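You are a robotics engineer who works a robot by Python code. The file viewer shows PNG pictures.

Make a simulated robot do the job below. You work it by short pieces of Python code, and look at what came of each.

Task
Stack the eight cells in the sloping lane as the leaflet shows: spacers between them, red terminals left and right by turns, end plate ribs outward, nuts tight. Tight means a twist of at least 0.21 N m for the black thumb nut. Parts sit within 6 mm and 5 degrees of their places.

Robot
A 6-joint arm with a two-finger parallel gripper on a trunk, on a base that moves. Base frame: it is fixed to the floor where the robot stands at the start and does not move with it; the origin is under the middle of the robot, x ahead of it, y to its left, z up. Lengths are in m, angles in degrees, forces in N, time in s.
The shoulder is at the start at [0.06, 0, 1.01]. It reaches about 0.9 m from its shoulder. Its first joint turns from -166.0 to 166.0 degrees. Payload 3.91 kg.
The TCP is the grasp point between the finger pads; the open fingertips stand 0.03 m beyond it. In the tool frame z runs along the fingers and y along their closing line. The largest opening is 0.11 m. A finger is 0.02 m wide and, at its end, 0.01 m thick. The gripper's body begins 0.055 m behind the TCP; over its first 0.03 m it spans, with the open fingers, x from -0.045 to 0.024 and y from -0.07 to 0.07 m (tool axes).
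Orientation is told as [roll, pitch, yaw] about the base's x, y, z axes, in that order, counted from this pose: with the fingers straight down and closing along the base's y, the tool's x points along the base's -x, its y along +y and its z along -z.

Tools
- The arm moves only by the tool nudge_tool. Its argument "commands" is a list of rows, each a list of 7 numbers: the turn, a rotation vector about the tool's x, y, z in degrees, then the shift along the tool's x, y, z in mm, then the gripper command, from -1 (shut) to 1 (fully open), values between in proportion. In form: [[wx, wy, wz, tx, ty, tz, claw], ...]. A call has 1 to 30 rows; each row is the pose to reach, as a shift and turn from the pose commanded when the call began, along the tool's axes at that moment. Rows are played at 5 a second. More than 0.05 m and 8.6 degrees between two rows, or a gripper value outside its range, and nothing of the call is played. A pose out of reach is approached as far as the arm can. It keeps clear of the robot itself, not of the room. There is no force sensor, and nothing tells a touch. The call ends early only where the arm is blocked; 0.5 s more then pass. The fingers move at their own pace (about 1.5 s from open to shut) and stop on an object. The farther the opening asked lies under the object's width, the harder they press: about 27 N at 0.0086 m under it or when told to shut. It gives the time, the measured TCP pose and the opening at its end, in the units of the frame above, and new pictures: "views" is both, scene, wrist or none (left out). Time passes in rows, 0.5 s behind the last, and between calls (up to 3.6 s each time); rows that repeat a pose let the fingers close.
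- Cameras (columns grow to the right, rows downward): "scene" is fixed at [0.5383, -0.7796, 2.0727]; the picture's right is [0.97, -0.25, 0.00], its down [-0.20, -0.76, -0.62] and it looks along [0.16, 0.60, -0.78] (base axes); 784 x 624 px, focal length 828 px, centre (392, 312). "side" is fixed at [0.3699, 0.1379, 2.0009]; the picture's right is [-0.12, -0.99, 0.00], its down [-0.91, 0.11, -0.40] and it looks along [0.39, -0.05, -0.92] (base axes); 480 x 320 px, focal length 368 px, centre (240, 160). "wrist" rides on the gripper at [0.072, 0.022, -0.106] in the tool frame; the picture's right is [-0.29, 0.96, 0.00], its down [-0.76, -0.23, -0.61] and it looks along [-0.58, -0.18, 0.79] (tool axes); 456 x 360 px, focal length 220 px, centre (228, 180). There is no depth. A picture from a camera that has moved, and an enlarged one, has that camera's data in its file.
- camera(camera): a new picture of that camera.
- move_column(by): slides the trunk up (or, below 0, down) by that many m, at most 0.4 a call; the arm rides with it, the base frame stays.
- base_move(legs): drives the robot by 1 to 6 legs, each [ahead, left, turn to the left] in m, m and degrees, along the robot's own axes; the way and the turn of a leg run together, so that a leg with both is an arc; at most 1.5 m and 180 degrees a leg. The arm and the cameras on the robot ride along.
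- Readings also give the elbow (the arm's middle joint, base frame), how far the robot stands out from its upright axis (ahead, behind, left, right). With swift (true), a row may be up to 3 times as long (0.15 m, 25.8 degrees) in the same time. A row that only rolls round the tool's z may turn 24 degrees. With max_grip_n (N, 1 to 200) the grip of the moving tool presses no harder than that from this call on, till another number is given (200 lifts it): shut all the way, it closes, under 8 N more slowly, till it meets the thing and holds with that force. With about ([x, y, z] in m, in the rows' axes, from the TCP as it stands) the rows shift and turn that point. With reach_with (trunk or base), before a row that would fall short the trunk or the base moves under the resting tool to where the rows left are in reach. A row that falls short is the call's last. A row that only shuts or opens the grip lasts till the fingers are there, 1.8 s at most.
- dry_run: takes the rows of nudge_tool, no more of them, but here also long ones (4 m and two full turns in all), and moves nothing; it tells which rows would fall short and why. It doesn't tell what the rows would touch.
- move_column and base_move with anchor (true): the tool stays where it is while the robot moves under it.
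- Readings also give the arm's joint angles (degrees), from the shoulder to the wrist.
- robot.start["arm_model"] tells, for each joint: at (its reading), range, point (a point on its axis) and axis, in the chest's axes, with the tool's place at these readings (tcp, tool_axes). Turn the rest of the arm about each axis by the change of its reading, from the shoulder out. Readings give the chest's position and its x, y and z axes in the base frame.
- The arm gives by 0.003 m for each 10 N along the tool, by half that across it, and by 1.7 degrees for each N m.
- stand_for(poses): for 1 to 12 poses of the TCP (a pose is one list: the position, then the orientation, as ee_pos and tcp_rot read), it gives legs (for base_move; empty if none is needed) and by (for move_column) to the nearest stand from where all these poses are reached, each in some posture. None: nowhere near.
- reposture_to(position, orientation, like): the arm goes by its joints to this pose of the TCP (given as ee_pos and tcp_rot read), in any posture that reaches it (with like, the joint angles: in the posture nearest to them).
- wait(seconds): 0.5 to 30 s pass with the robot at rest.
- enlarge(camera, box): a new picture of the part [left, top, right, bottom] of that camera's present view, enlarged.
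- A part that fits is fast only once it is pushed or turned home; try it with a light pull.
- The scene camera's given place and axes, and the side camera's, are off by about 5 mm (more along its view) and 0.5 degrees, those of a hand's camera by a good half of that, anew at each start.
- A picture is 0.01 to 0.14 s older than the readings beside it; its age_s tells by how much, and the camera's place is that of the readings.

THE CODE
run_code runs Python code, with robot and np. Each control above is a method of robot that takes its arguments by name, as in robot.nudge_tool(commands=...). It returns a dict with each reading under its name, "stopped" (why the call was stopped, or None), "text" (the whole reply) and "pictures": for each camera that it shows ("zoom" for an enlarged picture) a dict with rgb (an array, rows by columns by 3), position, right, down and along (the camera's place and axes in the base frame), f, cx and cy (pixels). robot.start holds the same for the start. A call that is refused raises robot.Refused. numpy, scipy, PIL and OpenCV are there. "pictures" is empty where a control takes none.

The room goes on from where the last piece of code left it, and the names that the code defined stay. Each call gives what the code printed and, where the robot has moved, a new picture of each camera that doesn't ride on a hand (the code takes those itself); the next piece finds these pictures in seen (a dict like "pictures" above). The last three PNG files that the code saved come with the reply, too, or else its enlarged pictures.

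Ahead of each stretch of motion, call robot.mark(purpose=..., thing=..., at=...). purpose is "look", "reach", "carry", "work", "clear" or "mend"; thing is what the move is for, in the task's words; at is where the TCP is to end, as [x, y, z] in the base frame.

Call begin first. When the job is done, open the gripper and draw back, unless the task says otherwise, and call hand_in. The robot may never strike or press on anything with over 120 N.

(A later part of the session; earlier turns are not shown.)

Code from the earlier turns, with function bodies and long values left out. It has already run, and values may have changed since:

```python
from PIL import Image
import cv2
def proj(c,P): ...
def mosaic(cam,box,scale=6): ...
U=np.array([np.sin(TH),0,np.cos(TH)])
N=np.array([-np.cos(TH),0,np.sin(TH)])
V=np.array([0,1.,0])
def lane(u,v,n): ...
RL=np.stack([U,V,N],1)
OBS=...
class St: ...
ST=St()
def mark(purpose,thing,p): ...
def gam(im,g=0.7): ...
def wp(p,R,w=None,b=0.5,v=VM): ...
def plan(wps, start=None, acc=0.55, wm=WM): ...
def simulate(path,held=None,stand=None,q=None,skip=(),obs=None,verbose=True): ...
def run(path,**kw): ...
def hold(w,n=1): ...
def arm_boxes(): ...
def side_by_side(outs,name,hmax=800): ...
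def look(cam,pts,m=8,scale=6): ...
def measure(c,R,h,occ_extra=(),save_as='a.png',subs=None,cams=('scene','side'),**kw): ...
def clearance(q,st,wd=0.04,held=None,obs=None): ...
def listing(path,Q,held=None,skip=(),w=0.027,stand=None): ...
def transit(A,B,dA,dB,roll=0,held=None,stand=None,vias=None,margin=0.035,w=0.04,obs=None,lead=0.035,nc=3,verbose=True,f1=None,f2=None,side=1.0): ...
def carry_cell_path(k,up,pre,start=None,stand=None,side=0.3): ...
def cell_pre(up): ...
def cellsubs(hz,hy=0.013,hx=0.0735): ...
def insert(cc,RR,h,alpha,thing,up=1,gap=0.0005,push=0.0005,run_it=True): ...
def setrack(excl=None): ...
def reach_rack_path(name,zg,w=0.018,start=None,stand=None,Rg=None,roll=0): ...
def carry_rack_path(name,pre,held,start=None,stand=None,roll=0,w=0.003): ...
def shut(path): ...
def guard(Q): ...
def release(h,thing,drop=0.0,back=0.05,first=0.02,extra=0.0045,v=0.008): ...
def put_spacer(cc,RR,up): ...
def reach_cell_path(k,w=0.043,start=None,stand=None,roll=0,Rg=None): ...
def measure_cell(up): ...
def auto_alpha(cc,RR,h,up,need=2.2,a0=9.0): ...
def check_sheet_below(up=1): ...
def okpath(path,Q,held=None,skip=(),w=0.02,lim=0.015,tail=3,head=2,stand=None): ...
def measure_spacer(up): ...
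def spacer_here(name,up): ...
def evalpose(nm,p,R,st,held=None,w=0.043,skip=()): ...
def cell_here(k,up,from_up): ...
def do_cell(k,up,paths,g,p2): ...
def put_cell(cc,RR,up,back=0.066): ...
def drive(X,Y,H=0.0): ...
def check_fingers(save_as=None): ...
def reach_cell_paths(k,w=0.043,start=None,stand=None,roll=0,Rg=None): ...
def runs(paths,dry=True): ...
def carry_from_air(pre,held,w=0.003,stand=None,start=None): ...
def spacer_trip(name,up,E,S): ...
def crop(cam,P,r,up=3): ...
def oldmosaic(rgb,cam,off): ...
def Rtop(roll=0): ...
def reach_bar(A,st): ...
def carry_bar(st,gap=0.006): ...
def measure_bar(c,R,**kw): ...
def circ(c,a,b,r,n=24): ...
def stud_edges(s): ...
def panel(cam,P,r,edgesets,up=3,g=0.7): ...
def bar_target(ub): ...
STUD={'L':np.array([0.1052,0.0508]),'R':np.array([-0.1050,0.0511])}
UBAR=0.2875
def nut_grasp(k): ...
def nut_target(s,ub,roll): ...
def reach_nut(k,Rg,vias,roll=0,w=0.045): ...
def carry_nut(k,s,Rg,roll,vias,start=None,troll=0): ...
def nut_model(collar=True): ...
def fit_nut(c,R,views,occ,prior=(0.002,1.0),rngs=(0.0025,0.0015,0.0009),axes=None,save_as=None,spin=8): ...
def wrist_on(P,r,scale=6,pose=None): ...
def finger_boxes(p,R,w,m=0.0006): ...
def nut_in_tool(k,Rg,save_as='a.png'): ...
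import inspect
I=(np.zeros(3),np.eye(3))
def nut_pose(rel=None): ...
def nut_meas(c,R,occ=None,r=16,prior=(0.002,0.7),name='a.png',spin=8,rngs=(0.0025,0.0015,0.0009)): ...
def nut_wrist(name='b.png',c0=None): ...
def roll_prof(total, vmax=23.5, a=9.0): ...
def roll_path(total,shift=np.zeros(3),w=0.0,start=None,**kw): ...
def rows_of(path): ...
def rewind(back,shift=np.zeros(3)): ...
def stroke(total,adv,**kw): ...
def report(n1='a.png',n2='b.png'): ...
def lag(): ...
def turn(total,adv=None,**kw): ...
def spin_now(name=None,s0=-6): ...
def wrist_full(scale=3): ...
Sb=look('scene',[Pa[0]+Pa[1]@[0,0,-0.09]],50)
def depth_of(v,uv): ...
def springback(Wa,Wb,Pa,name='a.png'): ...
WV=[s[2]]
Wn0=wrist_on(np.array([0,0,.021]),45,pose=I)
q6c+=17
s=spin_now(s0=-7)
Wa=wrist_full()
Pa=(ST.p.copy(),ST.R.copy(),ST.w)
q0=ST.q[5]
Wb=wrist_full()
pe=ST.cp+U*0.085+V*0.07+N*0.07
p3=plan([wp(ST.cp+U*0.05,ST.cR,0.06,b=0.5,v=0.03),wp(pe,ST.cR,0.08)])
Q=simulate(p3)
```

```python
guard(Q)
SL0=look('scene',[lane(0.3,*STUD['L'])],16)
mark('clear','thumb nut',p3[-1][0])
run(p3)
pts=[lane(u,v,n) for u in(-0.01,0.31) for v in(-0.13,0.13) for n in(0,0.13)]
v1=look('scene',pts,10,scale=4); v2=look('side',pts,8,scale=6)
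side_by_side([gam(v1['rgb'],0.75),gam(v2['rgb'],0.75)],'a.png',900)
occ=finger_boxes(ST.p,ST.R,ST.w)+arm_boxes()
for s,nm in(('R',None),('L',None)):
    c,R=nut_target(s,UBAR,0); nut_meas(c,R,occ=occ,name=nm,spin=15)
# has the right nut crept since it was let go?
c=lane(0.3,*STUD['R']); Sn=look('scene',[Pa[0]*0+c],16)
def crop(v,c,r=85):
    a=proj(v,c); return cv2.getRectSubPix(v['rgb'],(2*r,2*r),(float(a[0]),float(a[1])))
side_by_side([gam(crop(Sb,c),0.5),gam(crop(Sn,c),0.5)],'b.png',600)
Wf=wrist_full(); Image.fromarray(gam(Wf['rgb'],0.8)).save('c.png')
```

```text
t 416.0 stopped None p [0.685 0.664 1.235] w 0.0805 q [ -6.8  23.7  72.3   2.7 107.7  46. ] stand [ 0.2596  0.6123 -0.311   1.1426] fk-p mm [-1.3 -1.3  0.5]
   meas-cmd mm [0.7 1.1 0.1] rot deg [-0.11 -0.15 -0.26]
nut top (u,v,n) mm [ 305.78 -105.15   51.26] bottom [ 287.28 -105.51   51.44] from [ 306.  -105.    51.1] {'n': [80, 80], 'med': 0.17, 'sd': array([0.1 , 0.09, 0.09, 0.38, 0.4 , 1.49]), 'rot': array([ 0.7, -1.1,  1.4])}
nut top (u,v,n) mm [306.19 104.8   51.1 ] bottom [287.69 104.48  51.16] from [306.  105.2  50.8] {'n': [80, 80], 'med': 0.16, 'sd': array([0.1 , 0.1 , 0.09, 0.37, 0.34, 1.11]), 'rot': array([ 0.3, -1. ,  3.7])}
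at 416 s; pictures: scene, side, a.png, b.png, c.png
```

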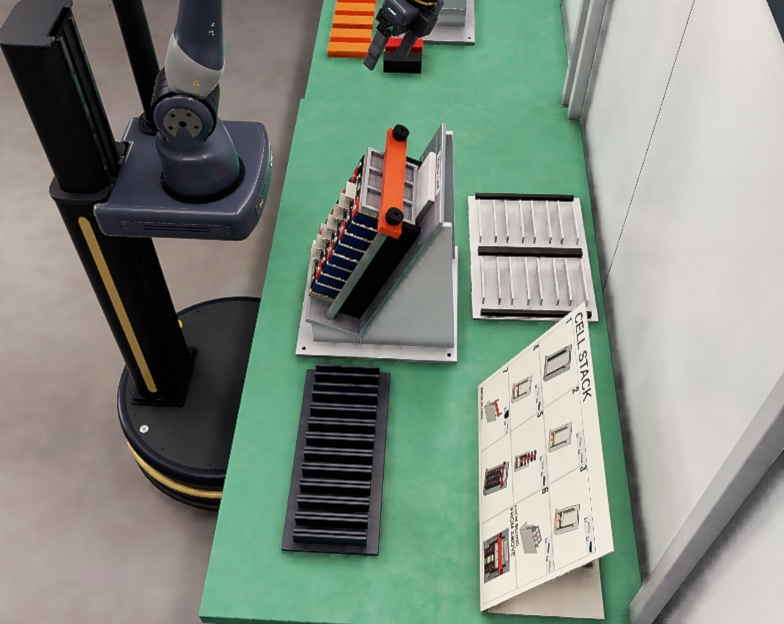

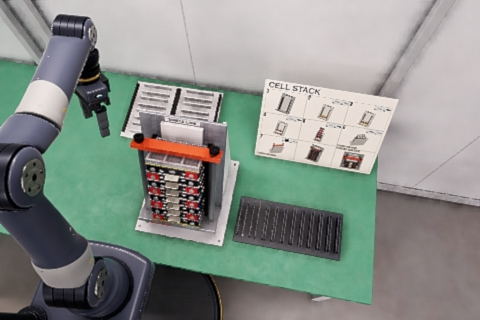

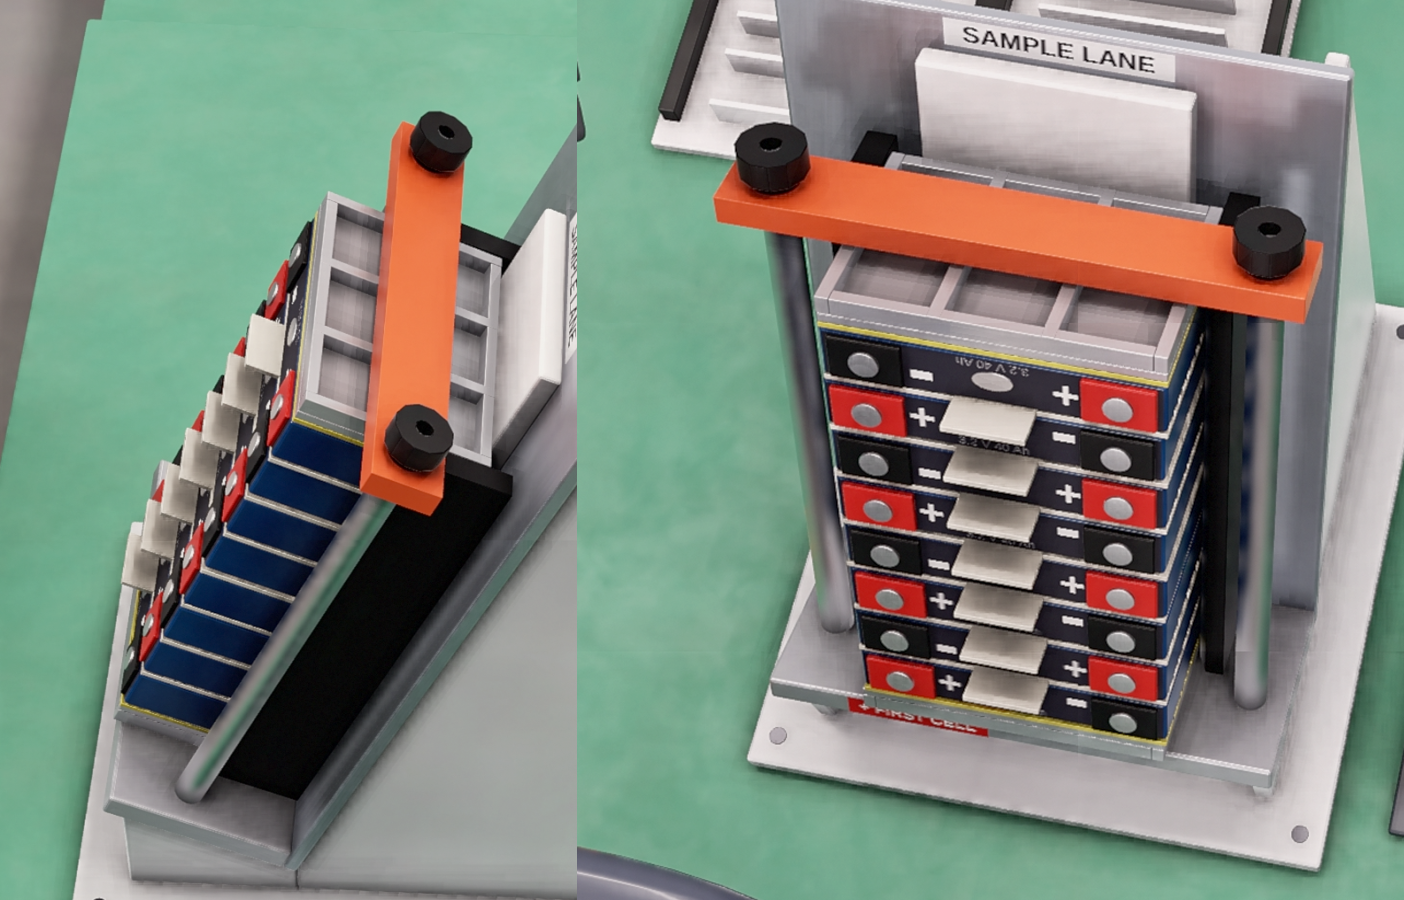

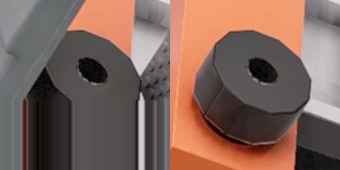

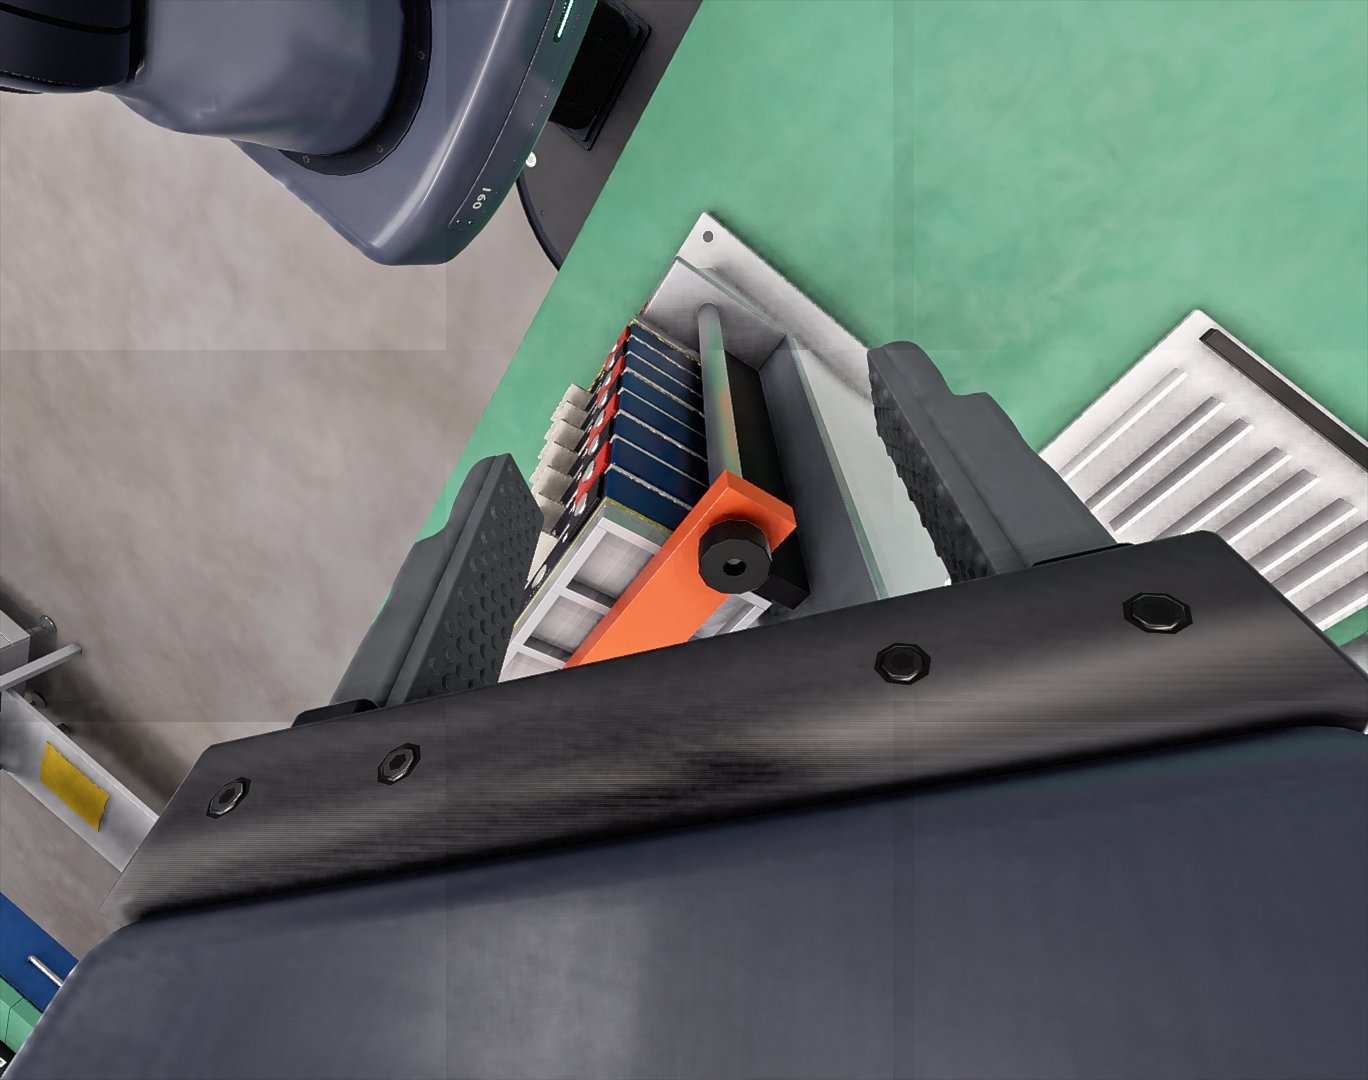

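```python
m=mosaic('side',[252,76,400,178],6); Image.fromarray(gam(m['rgb'],1.1)).save('a.png')
s0=robot.start['pictures']; now={k:robot.camera(camera=k)['pictures'][k]['rgb'] for k in('scene','side')}
print(list(s0.keys()))
side_by_side([s0['scene']['rgb'],now['scene']],'b.png',624)
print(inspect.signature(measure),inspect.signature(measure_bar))
a,b=[cv2.resize(gam(crop(v,c,70),0.5),None,fx=4,fy=4,interpolation=cv2.INTER_CUBIC) for v in(Sb,Sn)]
side_by_side([a,b],'c.png',560)
```

```text
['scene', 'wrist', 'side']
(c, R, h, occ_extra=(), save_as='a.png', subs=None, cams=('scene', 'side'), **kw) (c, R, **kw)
at 416 s; pictures: a.png, b.png, c.png
```

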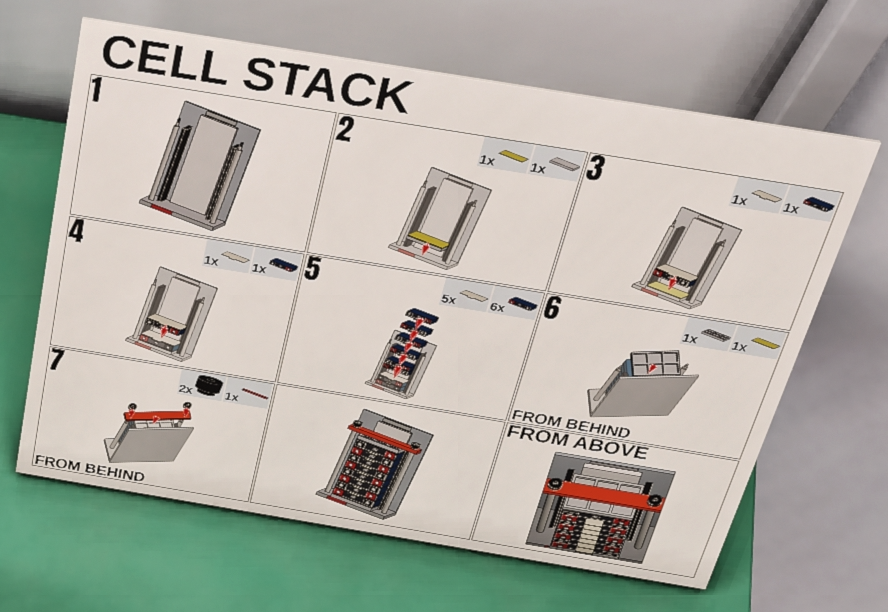

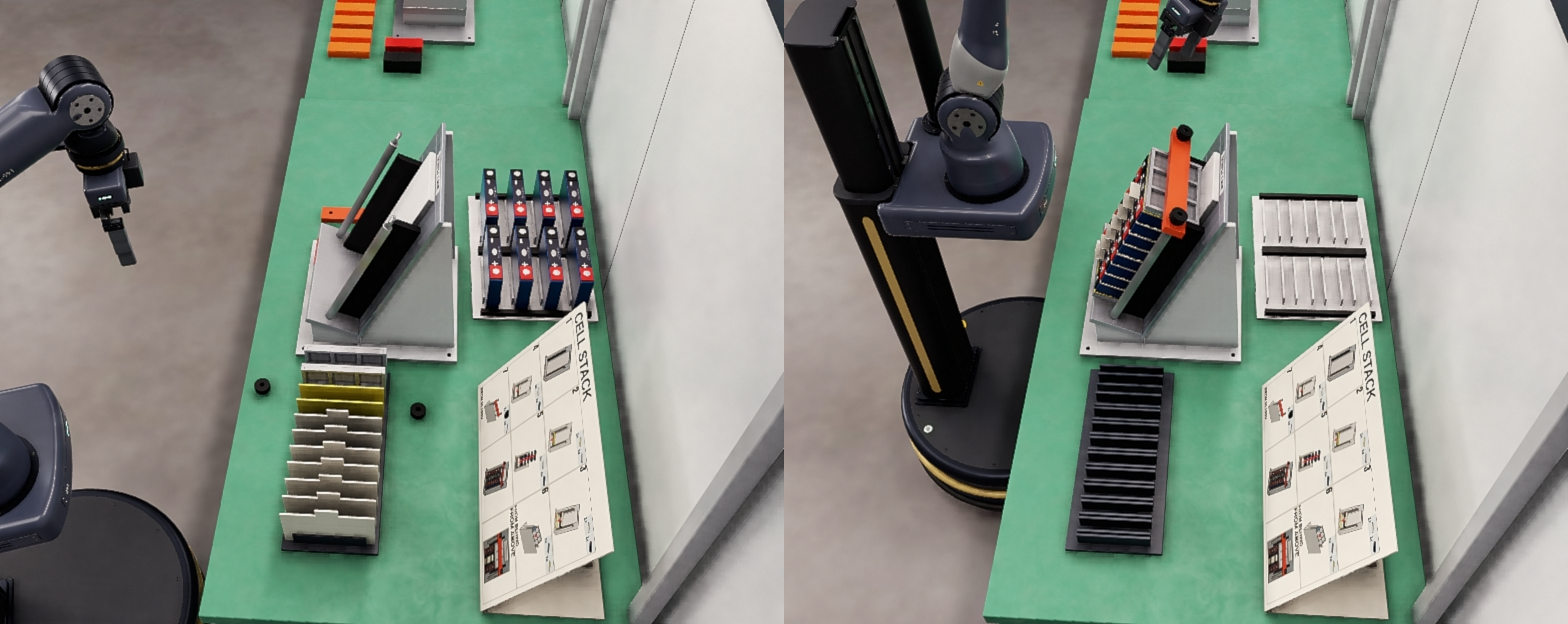

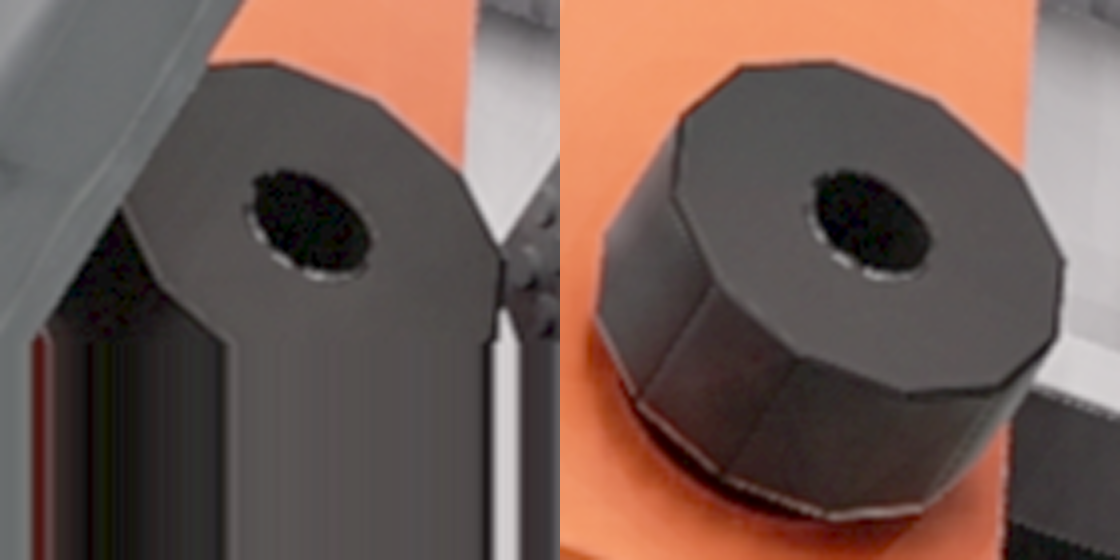

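Request:
hand_in()

```text
Handed in.
```

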